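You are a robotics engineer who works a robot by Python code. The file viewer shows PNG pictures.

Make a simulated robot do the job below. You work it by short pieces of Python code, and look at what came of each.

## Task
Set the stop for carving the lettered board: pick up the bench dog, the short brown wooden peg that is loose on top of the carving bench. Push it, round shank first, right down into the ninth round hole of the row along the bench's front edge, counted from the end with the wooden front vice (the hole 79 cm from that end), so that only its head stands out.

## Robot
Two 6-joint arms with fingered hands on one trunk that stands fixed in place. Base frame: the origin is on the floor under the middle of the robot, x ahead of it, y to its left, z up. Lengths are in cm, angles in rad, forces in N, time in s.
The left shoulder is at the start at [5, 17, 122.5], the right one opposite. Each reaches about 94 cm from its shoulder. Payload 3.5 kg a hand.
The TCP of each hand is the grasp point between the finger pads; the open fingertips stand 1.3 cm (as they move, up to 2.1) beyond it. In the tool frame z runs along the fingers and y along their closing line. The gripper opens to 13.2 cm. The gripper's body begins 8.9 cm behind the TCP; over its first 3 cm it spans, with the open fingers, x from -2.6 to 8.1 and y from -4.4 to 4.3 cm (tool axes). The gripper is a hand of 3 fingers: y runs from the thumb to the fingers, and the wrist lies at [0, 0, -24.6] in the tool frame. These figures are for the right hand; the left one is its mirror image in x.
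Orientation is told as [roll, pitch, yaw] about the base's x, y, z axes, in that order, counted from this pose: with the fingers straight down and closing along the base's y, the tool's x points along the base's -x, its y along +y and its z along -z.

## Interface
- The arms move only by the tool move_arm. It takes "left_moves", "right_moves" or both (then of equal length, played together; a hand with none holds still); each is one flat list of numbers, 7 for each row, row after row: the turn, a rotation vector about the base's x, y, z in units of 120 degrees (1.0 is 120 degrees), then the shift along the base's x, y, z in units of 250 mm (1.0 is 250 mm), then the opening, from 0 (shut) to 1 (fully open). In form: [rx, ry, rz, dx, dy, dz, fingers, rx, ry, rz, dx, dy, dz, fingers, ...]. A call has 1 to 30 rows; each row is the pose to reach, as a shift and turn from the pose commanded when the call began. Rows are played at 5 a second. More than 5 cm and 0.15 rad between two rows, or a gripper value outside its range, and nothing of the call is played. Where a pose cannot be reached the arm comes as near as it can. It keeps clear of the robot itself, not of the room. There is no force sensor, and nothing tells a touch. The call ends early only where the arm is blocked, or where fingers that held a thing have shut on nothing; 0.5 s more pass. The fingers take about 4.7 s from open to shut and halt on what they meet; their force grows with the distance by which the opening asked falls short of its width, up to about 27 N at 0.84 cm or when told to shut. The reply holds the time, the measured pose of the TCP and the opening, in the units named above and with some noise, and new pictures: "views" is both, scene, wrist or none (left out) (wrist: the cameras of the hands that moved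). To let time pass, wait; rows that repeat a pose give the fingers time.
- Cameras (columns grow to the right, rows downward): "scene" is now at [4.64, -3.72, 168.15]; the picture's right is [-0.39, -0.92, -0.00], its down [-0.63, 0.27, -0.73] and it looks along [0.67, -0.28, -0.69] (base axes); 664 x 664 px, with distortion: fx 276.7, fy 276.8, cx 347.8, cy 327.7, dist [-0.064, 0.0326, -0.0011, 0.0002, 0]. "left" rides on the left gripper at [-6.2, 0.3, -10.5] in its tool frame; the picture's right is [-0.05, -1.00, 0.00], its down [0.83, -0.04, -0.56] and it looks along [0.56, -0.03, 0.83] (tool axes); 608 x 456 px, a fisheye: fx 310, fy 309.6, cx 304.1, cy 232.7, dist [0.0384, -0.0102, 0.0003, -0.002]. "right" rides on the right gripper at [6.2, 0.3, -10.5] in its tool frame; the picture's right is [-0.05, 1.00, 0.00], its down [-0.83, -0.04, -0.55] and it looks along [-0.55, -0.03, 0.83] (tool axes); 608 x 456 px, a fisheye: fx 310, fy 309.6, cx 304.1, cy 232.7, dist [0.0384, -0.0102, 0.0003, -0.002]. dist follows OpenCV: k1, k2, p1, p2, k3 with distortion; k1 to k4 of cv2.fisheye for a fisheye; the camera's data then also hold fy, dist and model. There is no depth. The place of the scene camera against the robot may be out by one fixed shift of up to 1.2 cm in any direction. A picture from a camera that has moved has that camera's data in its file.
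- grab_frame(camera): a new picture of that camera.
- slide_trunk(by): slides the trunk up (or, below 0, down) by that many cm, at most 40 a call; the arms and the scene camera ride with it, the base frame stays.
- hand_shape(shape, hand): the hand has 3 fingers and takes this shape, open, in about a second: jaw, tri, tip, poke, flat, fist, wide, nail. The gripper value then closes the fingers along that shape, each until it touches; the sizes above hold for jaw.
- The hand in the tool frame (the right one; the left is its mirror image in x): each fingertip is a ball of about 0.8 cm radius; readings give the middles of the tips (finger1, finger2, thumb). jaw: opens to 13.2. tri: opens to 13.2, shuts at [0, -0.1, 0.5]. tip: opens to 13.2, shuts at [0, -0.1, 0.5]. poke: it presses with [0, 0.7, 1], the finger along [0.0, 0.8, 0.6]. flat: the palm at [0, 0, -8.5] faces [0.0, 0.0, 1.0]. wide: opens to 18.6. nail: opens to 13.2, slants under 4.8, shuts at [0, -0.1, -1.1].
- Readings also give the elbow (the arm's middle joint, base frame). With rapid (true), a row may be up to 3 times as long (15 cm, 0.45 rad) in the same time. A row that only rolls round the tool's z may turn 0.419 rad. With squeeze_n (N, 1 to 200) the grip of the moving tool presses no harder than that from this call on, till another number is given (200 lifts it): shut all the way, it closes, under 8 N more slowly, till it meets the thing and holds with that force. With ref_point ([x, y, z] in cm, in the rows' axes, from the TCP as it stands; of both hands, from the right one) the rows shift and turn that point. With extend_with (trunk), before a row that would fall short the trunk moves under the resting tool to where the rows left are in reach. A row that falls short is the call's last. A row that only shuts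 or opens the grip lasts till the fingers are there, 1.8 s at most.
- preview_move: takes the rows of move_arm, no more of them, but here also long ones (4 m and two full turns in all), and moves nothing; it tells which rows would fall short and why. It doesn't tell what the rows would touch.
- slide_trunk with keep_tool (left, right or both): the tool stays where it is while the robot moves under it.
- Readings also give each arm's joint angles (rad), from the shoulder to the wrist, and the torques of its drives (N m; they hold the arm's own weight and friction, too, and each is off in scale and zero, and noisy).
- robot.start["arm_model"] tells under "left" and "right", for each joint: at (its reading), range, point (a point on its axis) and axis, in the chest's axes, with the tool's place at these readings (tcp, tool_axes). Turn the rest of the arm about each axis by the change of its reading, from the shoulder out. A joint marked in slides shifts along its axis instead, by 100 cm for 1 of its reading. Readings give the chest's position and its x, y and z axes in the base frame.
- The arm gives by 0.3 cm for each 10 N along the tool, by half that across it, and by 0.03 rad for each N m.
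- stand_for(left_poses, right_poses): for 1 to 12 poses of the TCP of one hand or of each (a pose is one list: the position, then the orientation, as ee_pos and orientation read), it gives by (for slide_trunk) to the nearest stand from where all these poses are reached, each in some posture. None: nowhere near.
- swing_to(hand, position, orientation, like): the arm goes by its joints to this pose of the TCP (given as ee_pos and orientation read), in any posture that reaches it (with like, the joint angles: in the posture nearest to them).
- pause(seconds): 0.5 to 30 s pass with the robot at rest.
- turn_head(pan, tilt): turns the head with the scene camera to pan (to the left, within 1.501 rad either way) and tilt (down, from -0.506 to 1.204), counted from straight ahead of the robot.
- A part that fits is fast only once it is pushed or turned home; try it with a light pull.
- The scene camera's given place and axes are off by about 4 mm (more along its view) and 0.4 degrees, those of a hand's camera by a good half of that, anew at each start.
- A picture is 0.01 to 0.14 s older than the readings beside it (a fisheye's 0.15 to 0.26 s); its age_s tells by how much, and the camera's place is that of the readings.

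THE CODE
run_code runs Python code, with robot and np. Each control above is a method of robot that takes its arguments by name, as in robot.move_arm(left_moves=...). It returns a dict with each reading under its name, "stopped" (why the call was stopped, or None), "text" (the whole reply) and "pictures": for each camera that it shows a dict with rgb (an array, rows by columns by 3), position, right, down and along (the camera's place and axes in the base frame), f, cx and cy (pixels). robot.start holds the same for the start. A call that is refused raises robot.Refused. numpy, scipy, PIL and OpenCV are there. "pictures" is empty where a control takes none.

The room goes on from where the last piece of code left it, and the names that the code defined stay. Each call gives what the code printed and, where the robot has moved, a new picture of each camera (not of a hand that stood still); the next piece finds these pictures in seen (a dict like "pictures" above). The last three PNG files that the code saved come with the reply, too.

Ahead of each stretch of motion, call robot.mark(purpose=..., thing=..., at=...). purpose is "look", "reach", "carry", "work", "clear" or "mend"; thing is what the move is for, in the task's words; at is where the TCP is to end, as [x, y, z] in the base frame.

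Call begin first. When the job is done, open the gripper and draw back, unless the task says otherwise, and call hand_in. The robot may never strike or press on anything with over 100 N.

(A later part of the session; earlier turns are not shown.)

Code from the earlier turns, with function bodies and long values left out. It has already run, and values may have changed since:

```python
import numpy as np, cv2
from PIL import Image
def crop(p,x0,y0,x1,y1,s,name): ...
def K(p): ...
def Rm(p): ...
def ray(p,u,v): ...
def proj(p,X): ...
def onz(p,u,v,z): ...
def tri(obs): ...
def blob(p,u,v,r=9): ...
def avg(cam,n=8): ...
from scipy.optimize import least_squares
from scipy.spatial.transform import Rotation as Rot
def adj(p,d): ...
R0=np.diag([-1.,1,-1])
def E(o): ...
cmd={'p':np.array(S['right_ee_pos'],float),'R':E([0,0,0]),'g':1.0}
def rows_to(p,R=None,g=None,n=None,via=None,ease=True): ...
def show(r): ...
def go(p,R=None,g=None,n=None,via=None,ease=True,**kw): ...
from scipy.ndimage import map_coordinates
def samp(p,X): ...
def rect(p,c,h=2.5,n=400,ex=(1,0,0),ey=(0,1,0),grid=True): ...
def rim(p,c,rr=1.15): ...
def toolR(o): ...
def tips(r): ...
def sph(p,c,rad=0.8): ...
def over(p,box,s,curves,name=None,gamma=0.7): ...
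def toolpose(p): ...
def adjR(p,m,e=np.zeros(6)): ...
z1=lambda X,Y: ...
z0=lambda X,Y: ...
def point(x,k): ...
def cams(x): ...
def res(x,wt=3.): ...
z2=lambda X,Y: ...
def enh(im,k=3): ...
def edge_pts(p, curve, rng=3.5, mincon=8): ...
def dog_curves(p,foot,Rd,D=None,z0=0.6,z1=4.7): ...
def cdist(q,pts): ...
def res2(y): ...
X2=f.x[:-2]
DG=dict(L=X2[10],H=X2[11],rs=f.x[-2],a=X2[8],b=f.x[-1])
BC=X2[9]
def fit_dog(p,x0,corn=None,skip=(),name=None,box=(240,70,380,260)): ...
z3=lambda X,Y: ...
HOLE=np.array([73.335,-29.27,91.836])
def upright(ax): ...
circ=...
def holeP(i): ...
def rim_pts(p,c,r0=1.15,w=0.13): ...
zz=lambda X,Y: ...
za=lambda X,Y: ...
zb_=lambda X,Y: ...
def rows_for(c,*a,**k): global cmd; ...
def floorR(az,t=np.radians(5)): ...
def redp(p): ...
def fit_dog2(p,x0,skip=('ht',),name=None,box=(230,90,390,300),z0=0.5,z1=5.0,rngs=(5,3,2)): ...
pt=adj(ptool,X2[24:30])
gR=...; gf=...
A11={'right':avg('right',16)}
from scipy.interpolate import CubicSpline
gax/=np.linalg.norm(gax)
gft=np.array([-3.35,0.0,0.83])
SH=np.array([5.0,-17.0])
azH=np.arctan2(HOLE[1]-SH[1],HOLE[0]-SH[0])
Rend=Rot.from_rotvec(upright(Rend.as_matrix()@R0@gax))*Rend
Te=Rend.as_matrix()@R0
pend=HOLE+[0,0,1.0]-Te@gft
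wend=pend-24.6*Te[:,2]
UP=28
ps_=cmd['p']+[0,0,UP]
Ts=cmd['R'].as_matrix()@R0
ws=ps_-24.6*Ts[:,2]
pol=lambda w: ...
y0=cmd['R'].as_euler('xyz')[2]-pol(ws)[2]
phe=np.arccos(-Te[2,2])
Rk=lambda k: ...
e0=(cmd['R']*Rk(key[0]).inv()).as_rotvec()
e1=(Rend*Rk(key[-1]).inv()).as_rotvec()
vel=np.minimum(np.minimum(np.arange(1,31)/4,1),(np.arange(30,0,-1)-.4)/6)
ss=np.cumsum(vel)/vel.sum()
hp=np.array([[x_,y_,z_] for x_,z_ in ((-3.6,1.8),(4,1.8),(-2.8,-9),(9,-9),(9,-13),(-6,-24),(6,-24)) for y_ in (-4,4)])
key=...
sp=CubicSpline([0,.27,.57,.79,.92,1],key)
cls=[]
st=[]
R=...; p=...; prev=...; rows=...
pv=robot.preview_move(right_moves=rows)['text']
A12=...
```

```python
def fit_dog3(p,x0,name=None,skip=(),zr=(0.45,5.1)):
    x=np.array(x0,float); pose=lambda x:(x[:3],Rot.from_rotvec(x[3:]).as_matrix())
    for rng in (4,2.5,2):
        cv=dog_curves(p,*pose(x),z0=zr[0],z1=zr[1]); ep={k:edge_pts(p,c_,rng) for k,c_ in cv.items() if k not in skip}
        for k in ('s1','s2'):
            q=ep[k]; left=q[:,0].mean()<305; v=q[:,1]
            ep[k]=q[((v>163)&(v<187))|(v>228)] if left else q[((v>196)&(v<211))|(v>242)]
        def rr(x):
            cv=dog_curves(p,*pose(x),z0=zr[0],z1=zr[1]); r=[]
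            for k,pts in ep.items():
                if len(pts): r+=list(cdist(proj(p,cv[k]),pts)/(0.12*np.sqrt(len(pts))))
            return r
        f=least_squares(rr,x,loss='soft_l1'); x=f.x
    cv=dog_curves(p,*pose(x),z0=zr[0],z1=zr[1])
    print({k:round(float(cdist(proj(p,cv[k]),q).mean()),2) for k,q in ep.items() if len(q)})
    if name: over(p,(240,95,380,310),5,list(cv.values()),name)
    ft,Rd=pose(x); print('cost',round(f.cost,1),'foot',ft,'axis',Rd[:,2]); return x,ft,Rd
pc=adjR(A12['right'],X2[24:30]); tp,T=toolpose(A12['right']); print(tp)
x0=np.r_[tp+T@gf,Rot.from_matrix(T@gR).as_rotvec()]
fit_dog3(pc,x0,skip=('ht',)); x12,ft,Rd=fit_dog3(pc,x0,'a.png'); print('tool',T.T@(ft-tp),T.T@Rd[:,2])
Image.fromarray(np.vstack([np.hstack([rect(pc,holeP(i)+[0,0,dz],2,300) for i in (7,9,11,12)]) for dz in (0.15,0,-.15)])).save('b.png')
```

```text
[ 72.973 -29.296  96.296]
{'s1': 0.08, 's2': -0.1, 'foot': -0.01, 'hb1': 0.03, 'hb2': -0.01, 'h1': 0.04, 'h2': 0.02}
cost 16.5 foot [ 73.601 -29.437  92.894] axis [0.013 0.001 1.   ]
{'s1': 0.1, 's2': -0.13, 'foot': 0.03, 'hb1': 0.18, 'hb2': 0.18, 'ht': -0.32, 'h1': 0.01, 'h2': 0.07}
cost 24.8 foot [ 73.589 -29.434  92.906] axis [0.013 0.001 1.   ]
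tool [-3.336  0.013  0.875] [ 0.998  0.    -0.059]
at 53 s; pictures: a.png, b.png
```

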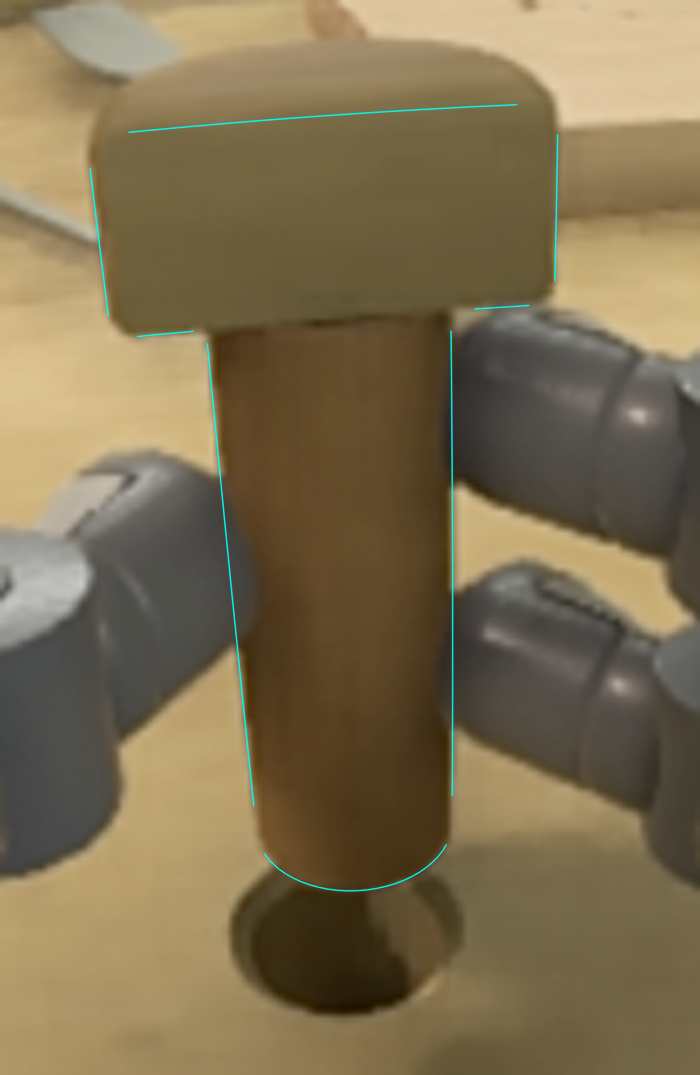

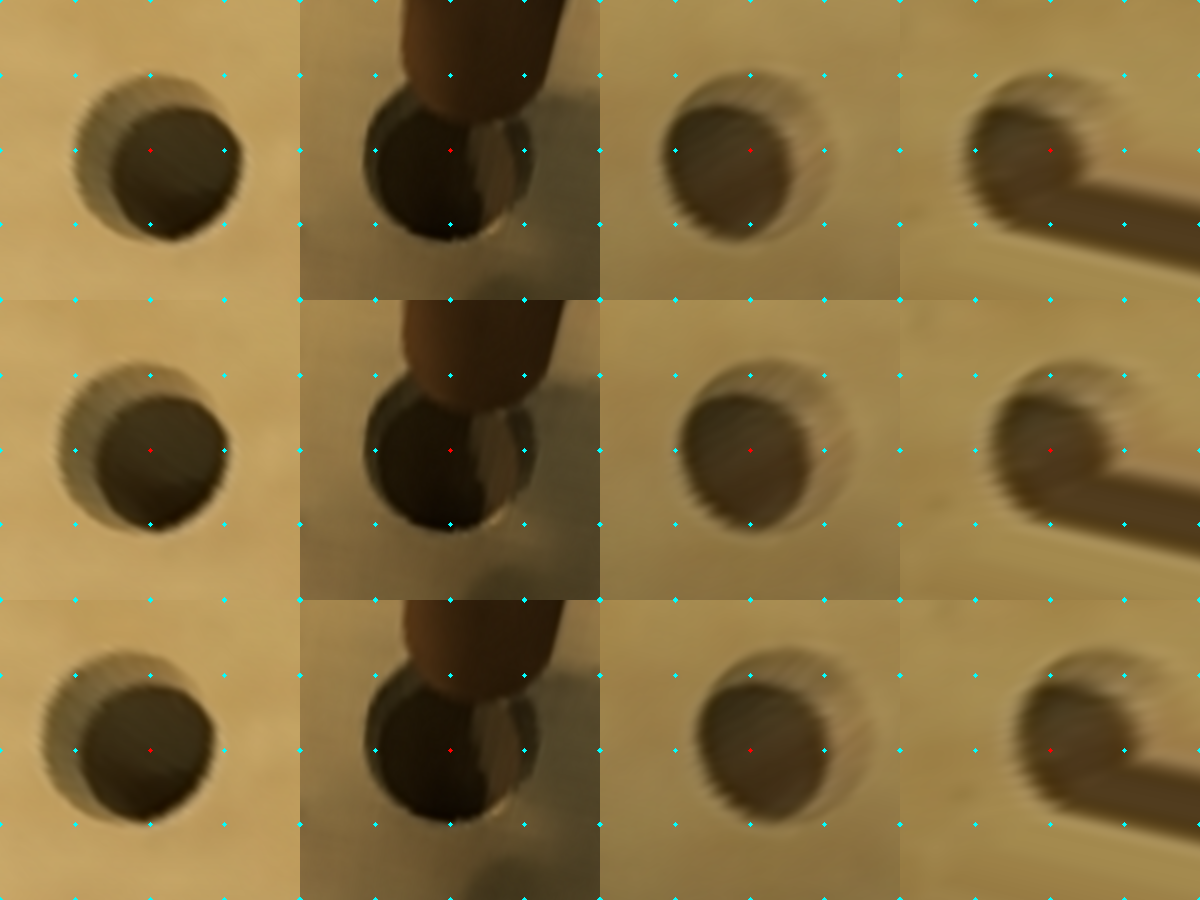

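```python
for k in DG: DG[k]*=0.9915
BC*=0.9915
x12,ft,Rd=fit_dog3(pc,x12); gf,gR=T.T@(ft-tp),T.T@Rd
def fit_holes(p,ids=(7,9,11),skipfar=True):
    d=np.zeros(3)
    for w in (0.22,0.13,0.1):
        P={}
        for i in ids:
            q=rim_pts(p,holeP(i)+d,1.14,w)
            if i==9:
                cv=dog_curves(p,*dogpose(p),z0=-.2); e1,e2=proj(p,cv['s1'])[0],proj(p,cv['s2'])[0]; lo,hi=sorted([e1[0],e2[0]])
                vb=proj(p,cv['foot'])[:,1].max()
                q=q[(q[:,0]<lo-2)|(q[:,0]>hi+2)|(q[:,1]>vb+2.5)]
            P[i]=q
        f=least_squares(lambda x:np.concatenate([cdist(proj(p,circ(holeP(i)+x,1.14)),q) for i,q in P.items()]),d,loss='cauchy',f_scale=.3); d=f.x
    return HOLE+d
def dogpose(p):
    T=Rm(p).T@Rm(pt); tp=p['position']-T@pt['position']; return tp+T@gf,T@gR
h=fit_holes(pc); print('hole',h,'offset',h-ft)
d=np.r_[(h-ft)[:2],(h-ft)[2]+0.18]; Rc=Rot.from_rotvec(upright(Rd[:,2])*0.8)
dt=d+Rc.apply(tp-ft)-(tp-ft); print(dt)
if np.linalg.norm(d-[-.225,.15,-.86])<0.15:
    robot.mark(purpose='carry',thing='bench dog',at=(cmd['p']+dt).round(1).tolist())
    r13=go(cmd['p']+dt,Rc*cmd['R'],n=4)
    A13={'right':avg('right',16)}; pc=adjR(A13['right'],X2[24:30]); ft,Rd=dogpose(pc)
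    x13,ft,Rd=fit_dog3(pc,np.r_[ft,Rot.from_matrix(Rd).as_rotvec()],skip=('foot',)); print(dogpose(pc)[0])
    h=fit_holes(pc); print('hole',h,'offset',h-dogpose(pc)[0])
    Image.fromarray(np.vstack([over(pc,(270,240,350,295),10,c_) for c_ in ([],[circ(h,1.14),dog_curves(pc,*dogpose(pc))['foot']])])).save('a.png')
```

```text
{'s1': 0.1, 's2': -0.14, 'foot': 0.03, 'hb1': 0.19, 'hb2': 0.19, 'ht': -0.4, 'h1': 0.01, 'h2': 0.07}
cost 28.7 foot [ 73.497 -29.418  92.993] axis [0.014 0.001 1.   ]
hole [ 73.266 -29.3    91.948] offset [-0.231  0.119 -1.045]
[-0.267  0.116 -0.87 ]
t 54.0 stopped None
  right_ee_pos [72.64, -29.02, 95.41]
  right_orientation [0.048, 1.508, 3.016]
  right_width 1.71
  right_fingertips [[1.23, 1.49, 0.43], [-1.23, 1.44, 0.54], [-0.03, -1.41, 0.28]]
  right_joint angles [0.173, 1.892, 0.0, 0.042, -0.016, -0.384, 1.583]
  right_joint torques [-0.6, 11.65, 0.1, 8.01, -0.04, 1.01, 0.01]
  chest position [0.05, -0.01, 82.36]
{'s1': 0.16, 's2': -0.21, 'hb1': 0.21, 'hb2': 0.17, 'ht': -0.74, 'h1': 0.01, 'h2': 0.05}
cost 42.6 foot [ 73.036 -29.227  92.071] axis [0.02  0.001 1.   ]
[ 73.135 -29.24   92.068]
hole [ 73.198 -29.313  91.751] offset [ 0.064 -0.073 -0.316]
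at 54 s; pictures: scene, right, a.png
```

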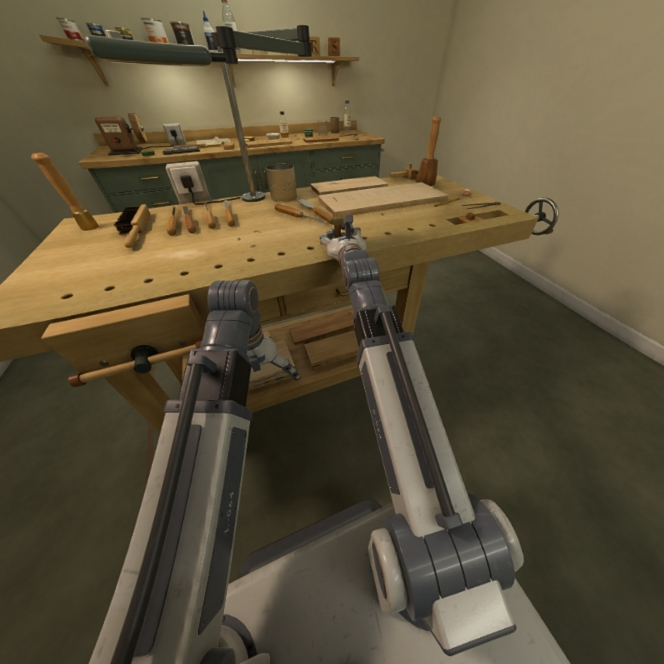

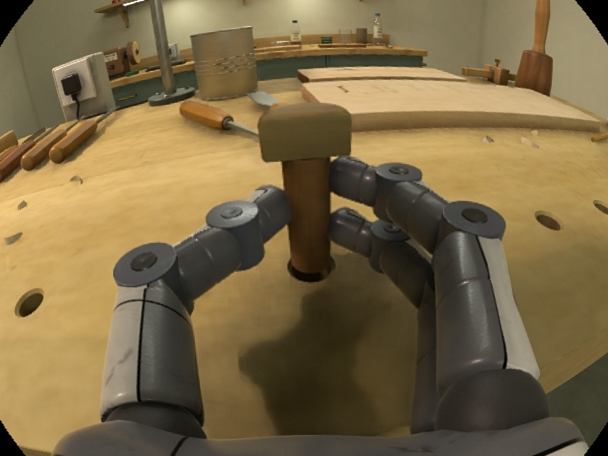

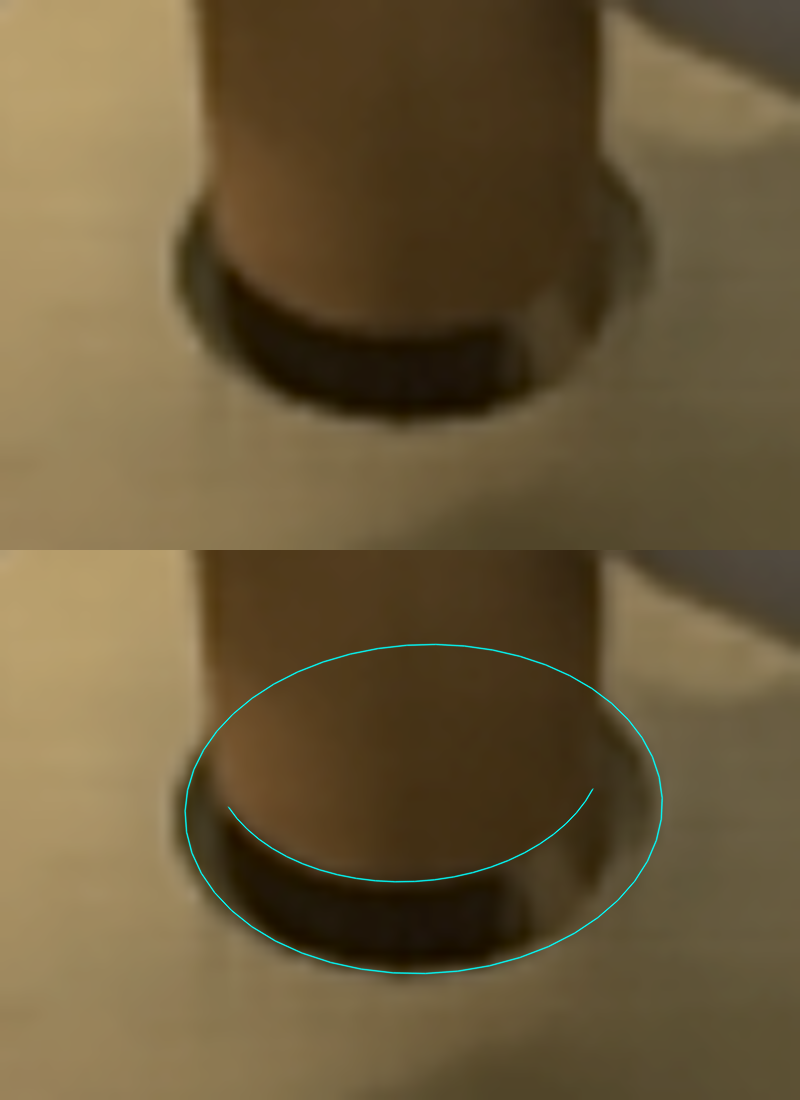

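```python
def step(d,n=3,**kw):
    global pc
    r=go(cmd['p']+d,n=n,**kw)
    p=avg('right',10); pc=adjR(p,X2[24:30]); ft,Rd=dogpose(pc)
    h=fit_holes(pc); print('hole',h,'hole - foot',h-ft,'axis',Rd[:,2])
    cv=dog_curves(pc,ft,Rd)
    Image.fromarray(np.hstack([over(pc,(250,95,370,295),5,c_) for c_ in ([],[circ(h,1.14)]+list(cv.values()))])).save('a.png')
    return r,p
robot.mark(purpose='work',thing='bench dog into the ninth hole',at=(cmd['p']+[0,0,-1.5]).round(1).tolist())
r14,p14=step(np.array([0.04,-0.03,-0.75]),n=4)
```

```text
t 55.3 stopped None
  right_ee_pos [72.42, -29.0, 94.96]
  right_orientation [0.045, 1.516, 3.008]
  right_width 1.71
  right_fingertips [[1.16, 1.53, 0.48], [-1.23, 1.44, 0.54], [0.04, -1.41, 0.2]]
  right_joint angles [0.175, 1.878, 0.0, 0.04, -0.017, -0.36, 1.585]
  right_joint torques [-1.47, 7.89, 0.12, 6.54, -0.05, -0.42, 0.0]
  chest position [0.01, 0.0, 82.36]
hole [ 73.236 -29.168  91.815] hole - foot [ 0.156 -0.057  0.288] axis [-0.003  0.003  1.   ]
at 55 s; pictures: scene, right, a.png
```

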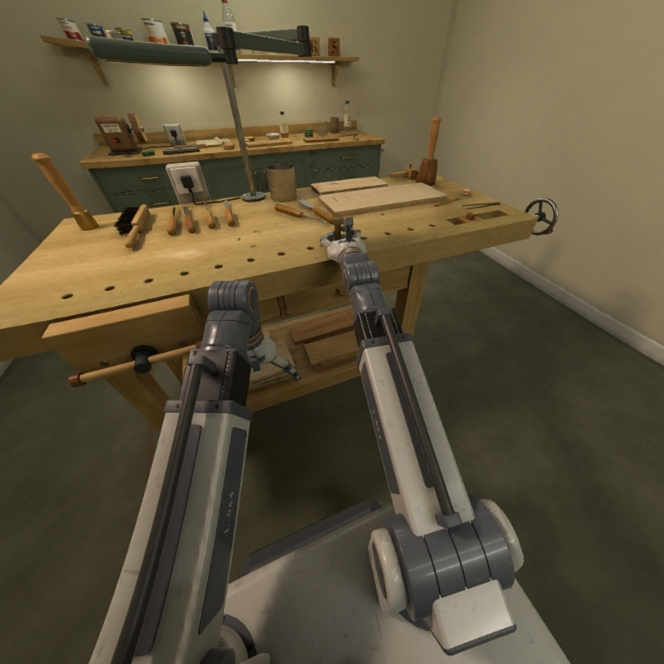

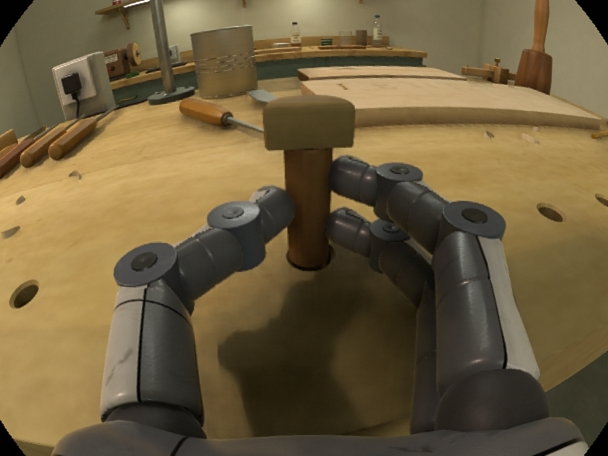

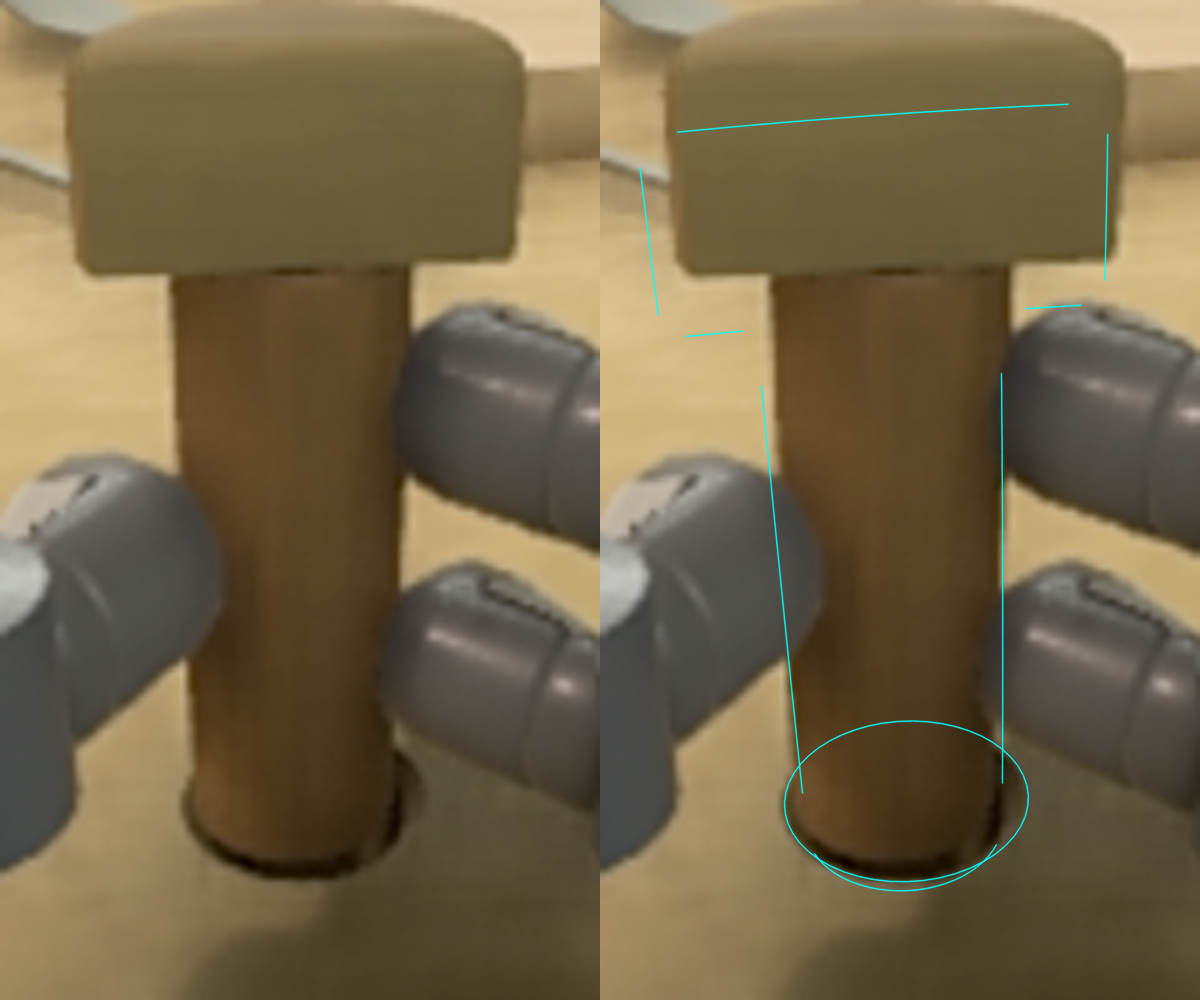

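```python
p14=avg('right',24); pc=adjR(p14,X2[24:30]); ft0,Rd0=dogpose(pc); tp,T=toolpose(p14)
x0=np.r_[ft0+T@[0.38,-0.07,0],(Rot.from_rotvec(T@[0,0,0.04])*Rot.from_rotvec(Rd0[:,2]*-0.15)*Rot.from_matrix(Rd0)).as_rotvec()]
x14,ft,Rd=fit_dog3(pc,x0,skip=('ht',)); x14,ft,Rd=fit_dog3(pc,x14,'b.png')
h=fit_holes(pc); print('hole',h,'hole-foot',h-ft,'tool',T.T@(ft-tp),T.T@Rd[:,2],'was',gf,gR[:,2])
Image.fromarray(np.vstack([over(pc,(270,230,350,285),10,c_,gamma=.5) for c_ in ([],[circ(h,1.14)]+list(dog_curves(pc,ft,Rd,z0=.12).values()))])).save('a.png')
```

```text
{'s1': 0.46, 's2': -0.08, 'foot': -0.13, 'hb1': 0.02, 'hb2': -0.03, 'h1': 0.06, 'h2': -0.05}
cost 25.9 foot [ 72.842 -28.988  91.799] axis [ 0.07  -0.046  0.996]
{'s1': 0.22, 's2': -0.04, 'foot': -0.04, 'hb1': 0.26, 'hb2': 0.16, 'ht': -0.83, 'h1': -0.06, 'h2': 0.13}
cost 54.8 foot [ 72.816 -28.987  91.819] axis [ 0.07  -0.046  0.997]
hole [ 73.236 -29.169  91.815] hole-foot [ 0.42  -0.182 -0.003] tool [-2.98  -0.06   0.477] [0.999 0.035 0.022] was [-3.256  0.015  0.775] [ 0.998  0.    -0.059]
at 55 s; pictures: b.png, a.png
```

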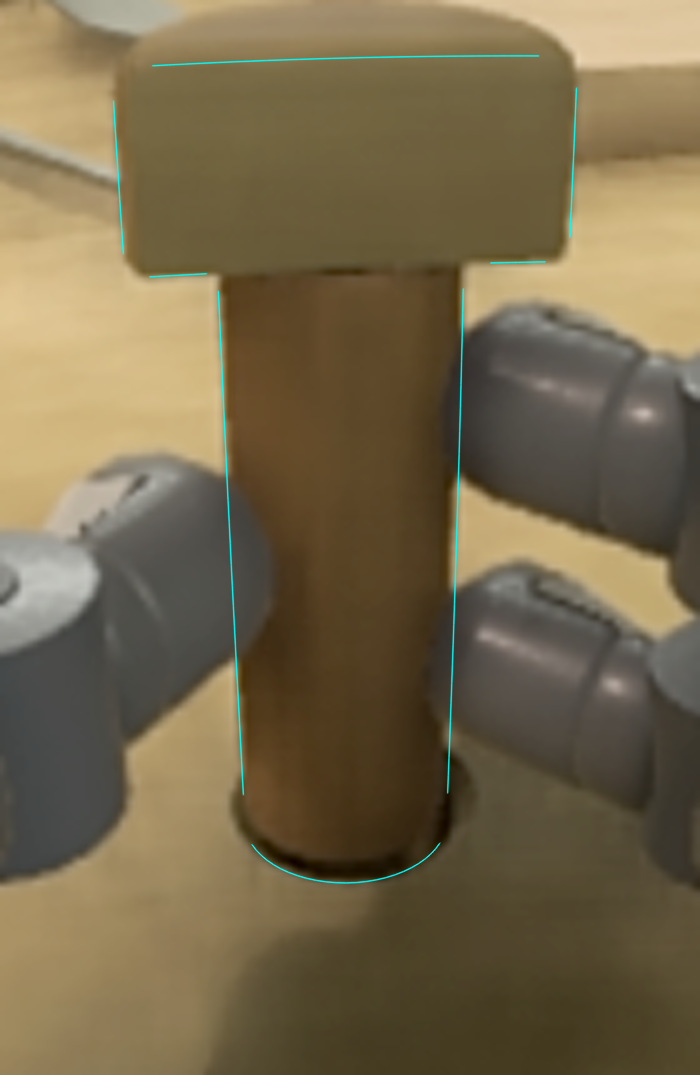

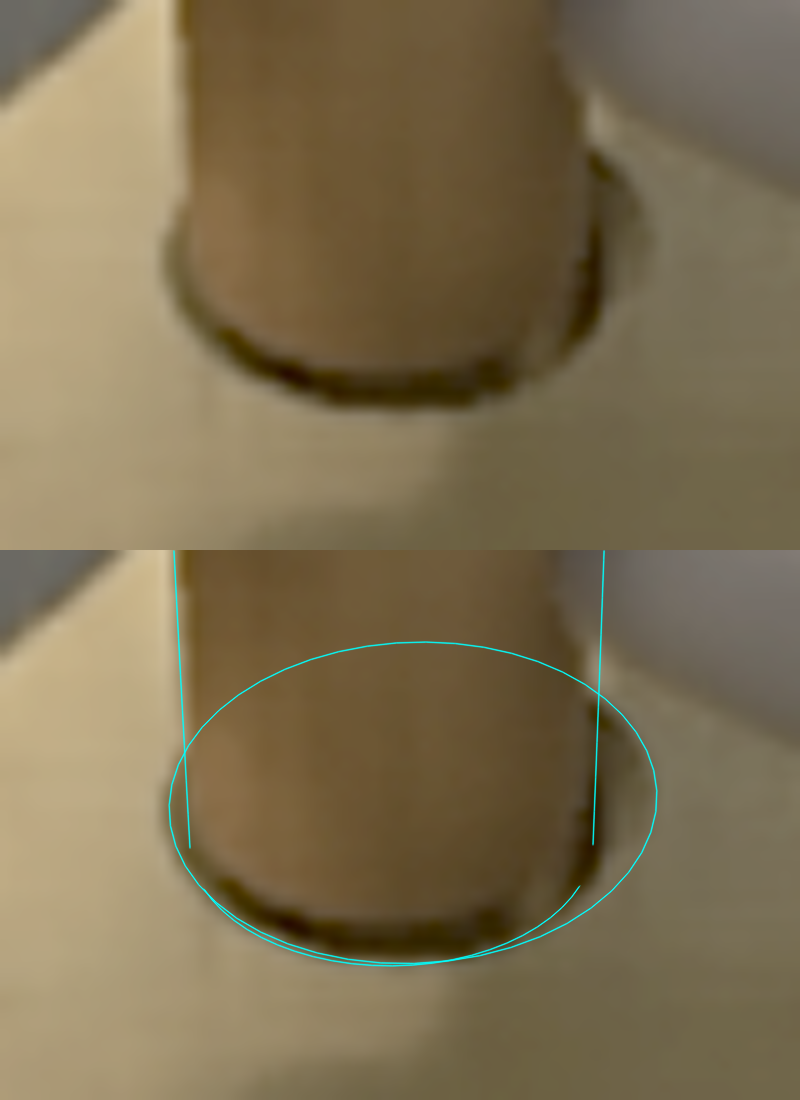

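```python
def foot_pts(p,curve,rng=2.5):
    # bright shank -> dark gap, going outward (down the picture)
    q=proj(p,curve); t=np.gradient(q,axis=0); t/=np.linalg.norm(t,axis=1,keepdims=True); n=np.c_[-t[:,1],t[:,0]]; n*=np.sign(n[len(n)//2,1])
    s=np.arange(-rng-1,rng+1.01,0.1); P=q[:,None]+s[None,:,None]*n[:,None]
    g=map_coordinates(p['rgb'][...,0].astype(float),[P[...,1],P[...,0]],order=3); dg=g[:,:-20]-g[:,20:]; k=dg.argmax(1)
    ok=(dg.max(1)>14)&(k>0)&(k<dg.shape[1]-1); return (q+s[k+10][:,None]*n)[ok]
def fit_dog4(p,x0,name=None):
    x=np.array(x0,float); pose=lambda x:(x[:3],Rot.from_rotvec(x[3:]).as_matrix())
    for rng in (3,2,2):
        cv=dog_curves(p,*pose(x),z0=.45,z1=5.1); ep={k:edge_pts(p,c_,rng) for k,c_ in cv.items() if k not in('ht','foot')}
        ep['foot']=foot_pts(p,cv['foot'])
        for k in ('s1','s2'):
            q=ep[k]; left=q[:,0].mean()<305; v=q[:,1]
            ep[k]=q[((v>152)&(v<187))|((v>228)&(v<247))] if left else q[((v>150)&(v<160))|((v>194)&(v<209))]
        def rr(x):
            cv=dog_curves(p,*pose(x),z0=.45,z1=5.1)
            return np.concatenate([cdist(proj(p,cv[k]),q)/(0.12*np.sqrt(len(q))) for k,q in ep.items() if len(q)])
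        f=least_squares(rr,x,loss='soft_l1'); x=f.x
    cv=dog_curves(p,*pose(x),z0=.12,z1=5.1)
    if name: over(p,(240,85,380,290),5,list(cv.values()),name)
    print('cost',round(f.cost,1),{k:round(float(cdist(proj(p,cv[k]),q).mean()),2) for k,q in ep.items() if len(q)})
    return (x,*pose(x))
def hole9(p):
    h=fit_holes(p); ft,Rd=dogpose(p); cv=dog_curves(p,ft,Rd,z0=.1); lo,hi=sorted([proj(p,cv['s1'])[0,0],proj(p,cv['s2'])[0,0]]); vb=proj(p,cv['foot'])[:,1].max()
    for _ in range(2):
        q=rim_pts(p,h,1.14,.1); q=q[(q[:,0]<lo-1.5)|(q[:,0]>hi+1.5)|(q[:,1]>vb+2)]
        f=least_squares(lambda x:np.r_[cdist(proj(p,circ(h+[x[0],x[1],0],1.14)),q),x/.3],[0,0],loss='cauchy',f_scale=.4); h=h+[*f.x,0]
    return h
gf13,gR13=gf.copy(),gR.copy()
for nm,p,x0_ in (('13',A13['right'],None),('14',p14,x0)):
    pc=adjR(p,X2[24:30]); tp,T=toolpose(p)
    if x0_ is None: a_,b_=dogpose(pc); x0_=np.r_[a_,Rot.from_matrix(b_).as_rotvec()]
    x_,ft,Rd=fit_dog4(pc,x0_,'b.png'); gf,gR=T.T@(ft-tp),T.T@Rd
    h=hole9(pc); print(nm,'hole-foot',h-ft,'axis',Rd[:,2],'tool',gf,gR[:,2],gR[:,0])
```

```text
cost 18.3 {'s1': 0.04, 's2': -0.06, 'hb1': 0.02, 'hb2': 0.04, 'h1': 0.02, 'h2': 0.01, 'foot': -0.01}
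13 hole-foot [ 0.081 -0.022 -0.3  ] axis [0.007 0.003 1.   ] tool [-3.272  0.021  0.773] [ 0.998 -0.    -0.057] [ 0.057 -0.078  0.995]
cost 7.6 {'s1': 0.03, 's2': -0.03, 'hb1': 0.03, 'hb2': -0.03, 'h1': 0.05, 'h2': 0.03, 'foot': -0.05}
14 hole-foot [ 0.097 -0.116  0.011] axis [ 0.02  -0.04   0.999] tool [-2.975 -0.079  0.809] [ 0.999  0.038 -0.028] [ 0.031 -0.087  0.996]
at 55 s; pictures: b.png
```

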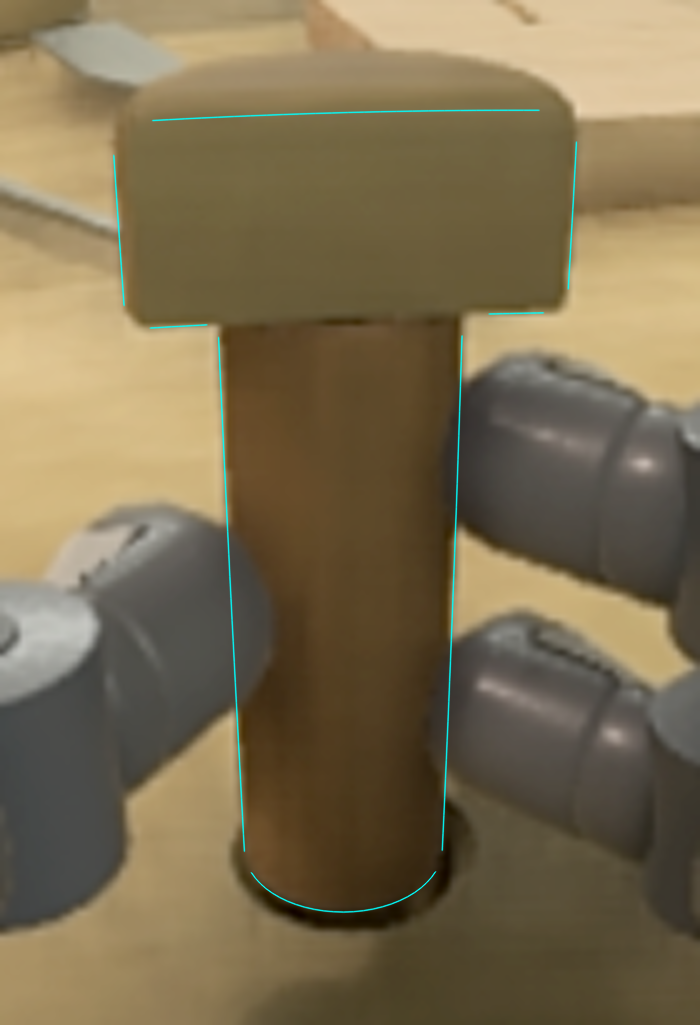

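```python
er=np.array([np.cos(azH),np.sin(azH),0]); el=np.cross([0,0,1],er); ez=np.array([0,0,1.])
def look(n=16):
    global gf,gR,pc,last
    p=avg('right',n); pc=adjR(p,X2[24:30]); tp,T=toolpose(p); a_,b_=dogpose(pc)
    x_,ft,Rd=fit_dog4(pc,np.r_[a_,Rot.from_matrix(b_).as_rotvec()]); gf,gR=T.T@(ft-tp),T.T@Rd
    h=hole9(pc); o=h-ft
    print('hole-foot fwd,left,depth',np.array([o@er,o@el,o[2]]),'lean fwd,left',np.array([Rd[:,2]@er,Rd[:,2]@el]),'tool',gf,gR[:,2])
    cv=list(dog_curves(pc,ft,Rd,z0=.12).values())
    A=over(pc,(255,85,365,295),5,cv+[circ(h,1.14)]); B=over(pc,(275,215,345,285),10,[],gamma=.5)
    Image.fromarray(np.hstack([A,np.vstack([np.zeros((350,700,3),np.uint8),B])])).save('a.png')
    last=dict(o=o,ft=ft,Rd=Rd,tp=tp,T=T,p=p); return last
def nudge(f=0,l=0,u=0,pf=0,pl=0,n=3,**kw):
    # shift the dog's foot forward/left/up, lean it forward/left about its foot
    Rc=Rot.from_rotvec(pf*el-pl*er); v=-(cmd['R'].as_matrix()@R0@gf)
    r=go(cmd['p']+f*er+l*el+u*ez+Rc.apply(v)-v,Rc*cmd['R'],n=n,**kw); return r
robot.mark(purpose='mend',thing='bench dog into the ninth hole',at=(cmd['p']+[.3,0,.35]).round(1).tolist())
r15=nudge(u=0.33,pf=0.10,pl=0.01,n=4); look();
```

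```text
t 56.8 stopped stopped in row 4 (right hand): the held thing left the tool; the commanded pose is now the measured one
  right_ee_pos [72.91, -29.08, 95.06]
  right_orientation [0.058, 1.415, 3.024]
  right_width 0.76
  right_fingertips [[1.19, 0.61, 0.21], [-1.2, 0.62, 0.32], [-0.04, -0.4, -0.05]]
  right_joint angles [0.175, 1.925, 0.0, 0.056, -0.003, -0.51, 1.566]
  right_joint torques [-0.3, 11.6, 0.13, 8.41, 0.02, 0.99, 0.02]
  chest position [0.05, -0.01, 82.35]
cost 49.2 {'s1': 0.13, 's2': -0.27, 'hb1': 0.02, 'hb2': -0.12, 'h1': 0.51, 'h2': -0.51, 'foot': -0.11}
hole-foot fwd,left,depth [-1.354  0.175 -0.059] lean fwd,left [-0.026  0.037] tool [-2.747  0.218  2.078] [ 0.983 -0.028 -0.181]
at 58 s; pictures: scene, right, a.png
```

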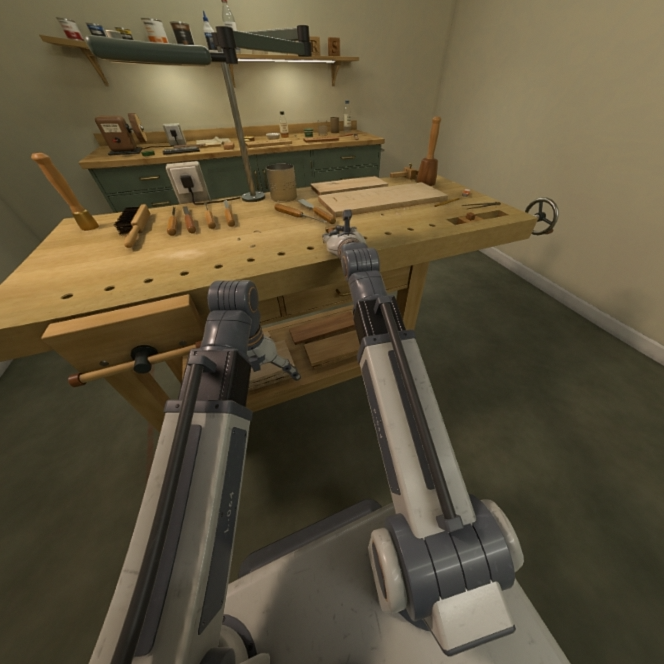

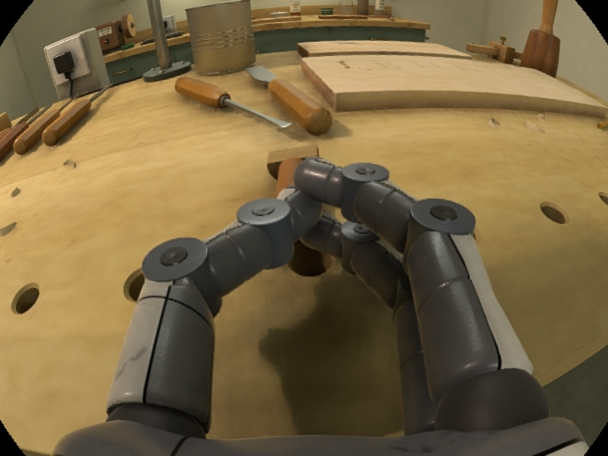

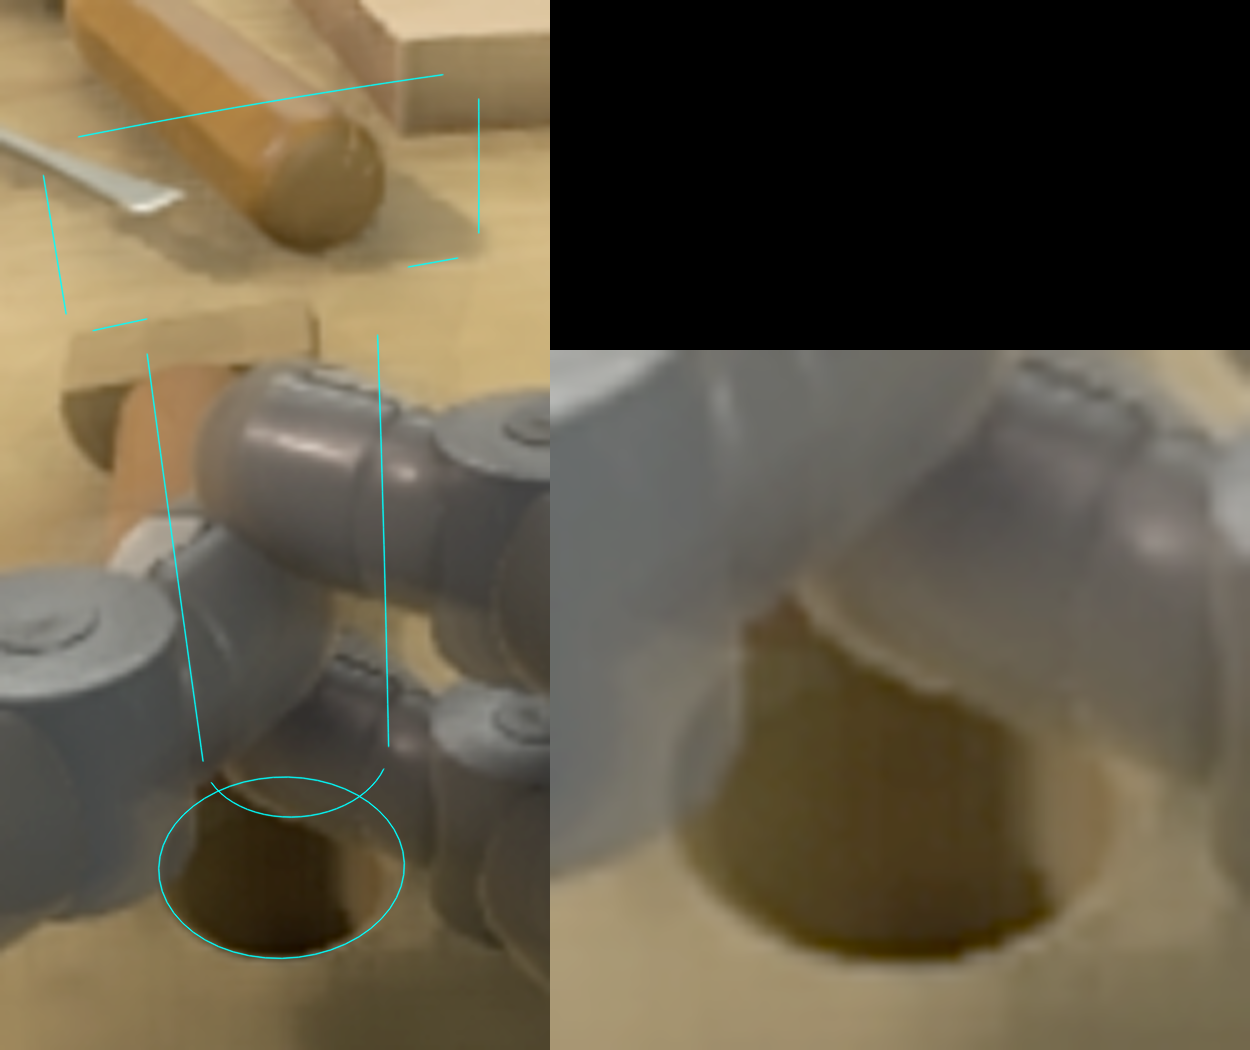

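```python
def onx(u,v,x):
    o,d=ray(pt,u,v); return o+d*(x-o[0])/d[0]
for nm,f1,th in (('jaw 13.2',[(468,175),(505,180),(531,228)],[(140,212),(117,221),(103,274)]),
                 ('jaw 6.6',[(411,174),(460,174),(522,224)],[(206,207),(173,217),(101,275)]),
                 ('tip 4.9',[(390,174),(441,172),(508,222)],[(226,207),(189,217),(111,271)]),
                 ('tip 3.2',[(366,175),(420,171),(493,218)],[(248,206),(211,213),(128,265)]),
                 ('tip held',[(347,177),(399,170),(475,215)],[(272,206),(231,212),(142,261)])):
    print(nm,'finger',[onx(*q,x)[1:].round(2).tolist() for q,x in zip(f1,(1.2,2.15,2.3))],'thumb',[onx(*q,x)[1:].round(2).tolist() for q,x in zip(th,(0,1.05,1.2))])
A16={c:avg(c,16) for c in ('right','scene')}
pc=adjR(A16['right'],X2[24:30]); h=fit_holes(pc,ids=(7,11)); print(h)
Image.fromarray(np.hstack([rect(pc,h+[5,0,z_],6,600) for z_ in (0.92,1.6)])).save('a.png')
over(A12['right'],(100,140,560,456),3,[],'b.png');
```

```text
jaw 13.2 finger [[6.6, 0.24], [6.59, -2.26], [5.45, -5.29]] thumb [[-7.47, 0.52], [-6.87, -1.97], [-5.55, -5.07]]
jaw 6.6 finger [[4.12, 0.33], [5.05, -1.84], [5.29, -5.11]] thumb [[-4.25, 0.56], [-4.53, -1.95], [-5.6, -5.11]]
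tip 4.9 finger [[3.26, 0.35], [4.42, -1.68], [4.92, -4.99]] thumb [[-3.34, 0.46], [-3.9, -2.02], [-5.34, -4.94]]
tip 3.2 finger [[2.3, 0.3], [3.71, -1.6], [4.58, -4.79]] thumb [[-2.41, 0.44], [-3.17, -1.84], [-4.88, -4.69]]
tip held finger [[1.55, 0.17], [3.03, -1.51], [4.14, -4.63]] thumb [[-1.41, 0.33], [-2.47, -1.84], [-4.49, -4.52]]
[ 73.269 -29.402  91.921]
at 58 s; pictures: a.png, b.png
```

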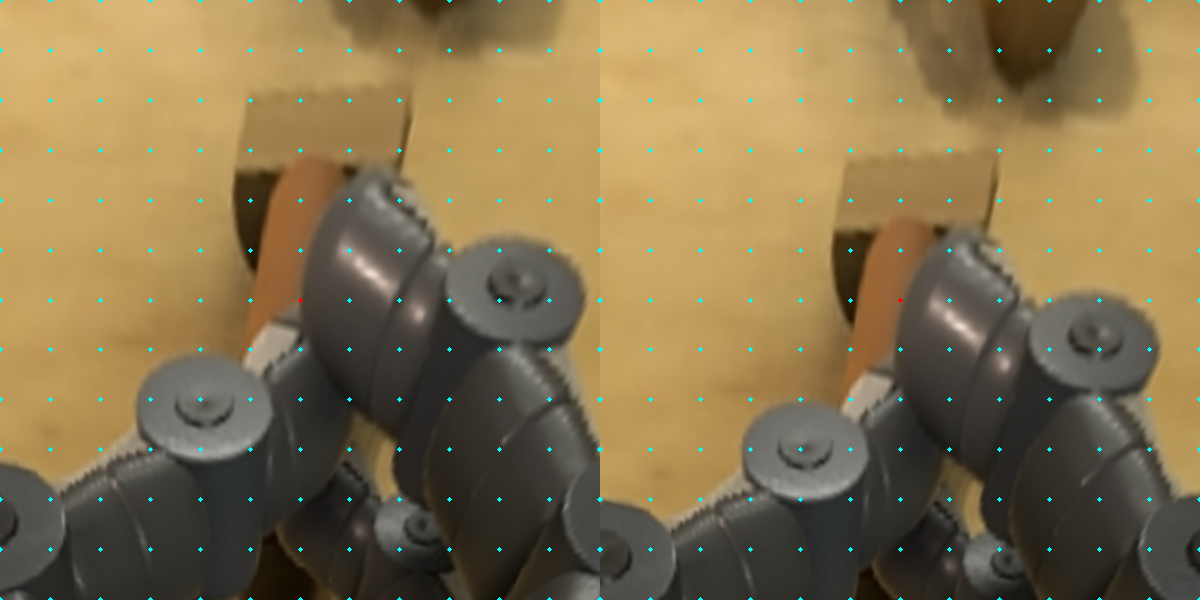

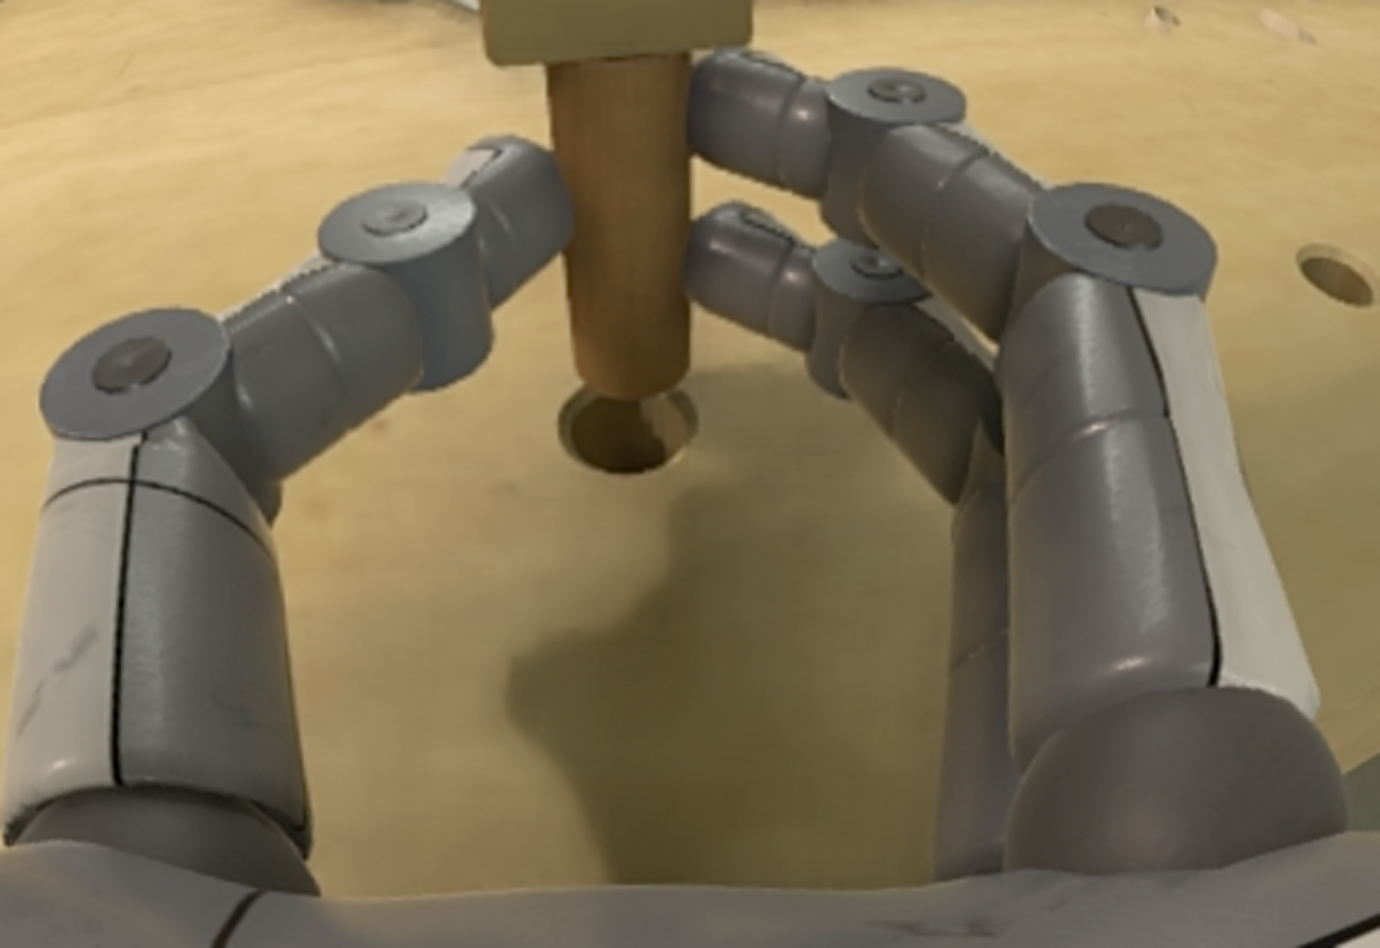

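```python
tp,T=toolpose(A16['right'])
cmd.update(p=(tp+np.array(r15['right_ee_pos']))/2,R=Rot.from_matrix(T@R0),g=0.05)
ZB=91.87; HOLE=np.array([73.29,-29.28,ZB])
azD=np.radians(-9.6); aD=np.array([np.cos(azD),np.sin(azD),0]); gp=np.array([79.74,-29.5,ZB+0.92])-2.1*aD
def pickR(az,t=np.radians(8.8),roll=0.06): return Rot.from_euler('z',az)*Rot.from_euler('x',-roll)*Rot.from_euler('y',-t)*Rot.from_euler('z',-np.pi)
Rg=pickR(azD); Tg=Rg.as_matrix()@R0; print(Tg)
tgt=gp-Tg@[0,0,0.45+3.5]
robot.mark(purpose='mend',thing='bench dog, lying on the bench',at=tgt.round(1).tolist())
r=robot.slide_trunk(by=38); show(r); cmd['p']=(cmd['p']+[0.1,0,38]+np.array(r['right_ee_pos']))/2
for q in (gp-Tg@[0,0,0.45],tgt):
    rows,_=rows_to(q,Rg,3.8/13.2,n=16); pv=robot.preview_move(right_moves=rows)['text']; print(pv)
if 'every row is in reach' in pv:
    r17=go(tgt,Rg,3.8/13.2,n=16)
    p17=avg('right',16); pc=adjR(p17,X2[24:30])
    Image.fromarray(rect(pc,gp,6,960,aD,np.cross(ez,aD))).save('a.png')
```

```text
[[ 0.976 -0.166  0.141]
 [-0.156 -0.984 -0.084]
 [ 0.153  0.06  -0.986]]
t 62.9 stopped None
  right_ee_pos [73.06, -29.02, 133.01]
  right_orientation [0.058, 1.414, 3.02]
  right_width 0.0
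  right_fingertips [[1.15, 0.43, 0.5], [-1.18, 0.4, 0.44], [0.05, -0.39, 0.37]]
  right_joint angles [0.175, 1.927, 0.0, 0.056, -0.007, -0.511, 1.567]
  right_joint torques [-0.46, 12.25, 0.16, 8.75, 0.0, 0.84, -0.01]
  chest position [0.07, -0.01, 120.23]
every row is in reach
right fingertips at the last pose, as now bent (base frame): [[78.6, -29.7, 92.9], [76.3, -29.4, 92.6], [77.6, -28.7, 92.9]]
every row is in reach
right fingertips at the last pose, as now bent (base frame): [[78.2, -29.4, 96.4], [75.8, -29.1, 96.0], [77.1, -28.5, 96.4]]
t 66.7 stopped None
  right_ee_pos [77.05, -28.73, 96.7]
  right_orientation [0.058, 0.153, 2.981]
  right_width 3.64
  right_fingertips [[1.18, 2.7, 0.66], [-1.21, 2.69, 0.46], [0.04, -2.85, 0.45]]
  right_joint angles [0.141, 1.583, 0.0, 0.271, -0.063, -1.429, 1.597]
  right_joint torques [-0.29, 17.11, 0.31, -0.06, 0.03, 0.05, 0.01]
  chest position [0.1, -0.01, 120.23]
at 67 s; pictures: scene, right, left, a.png
```

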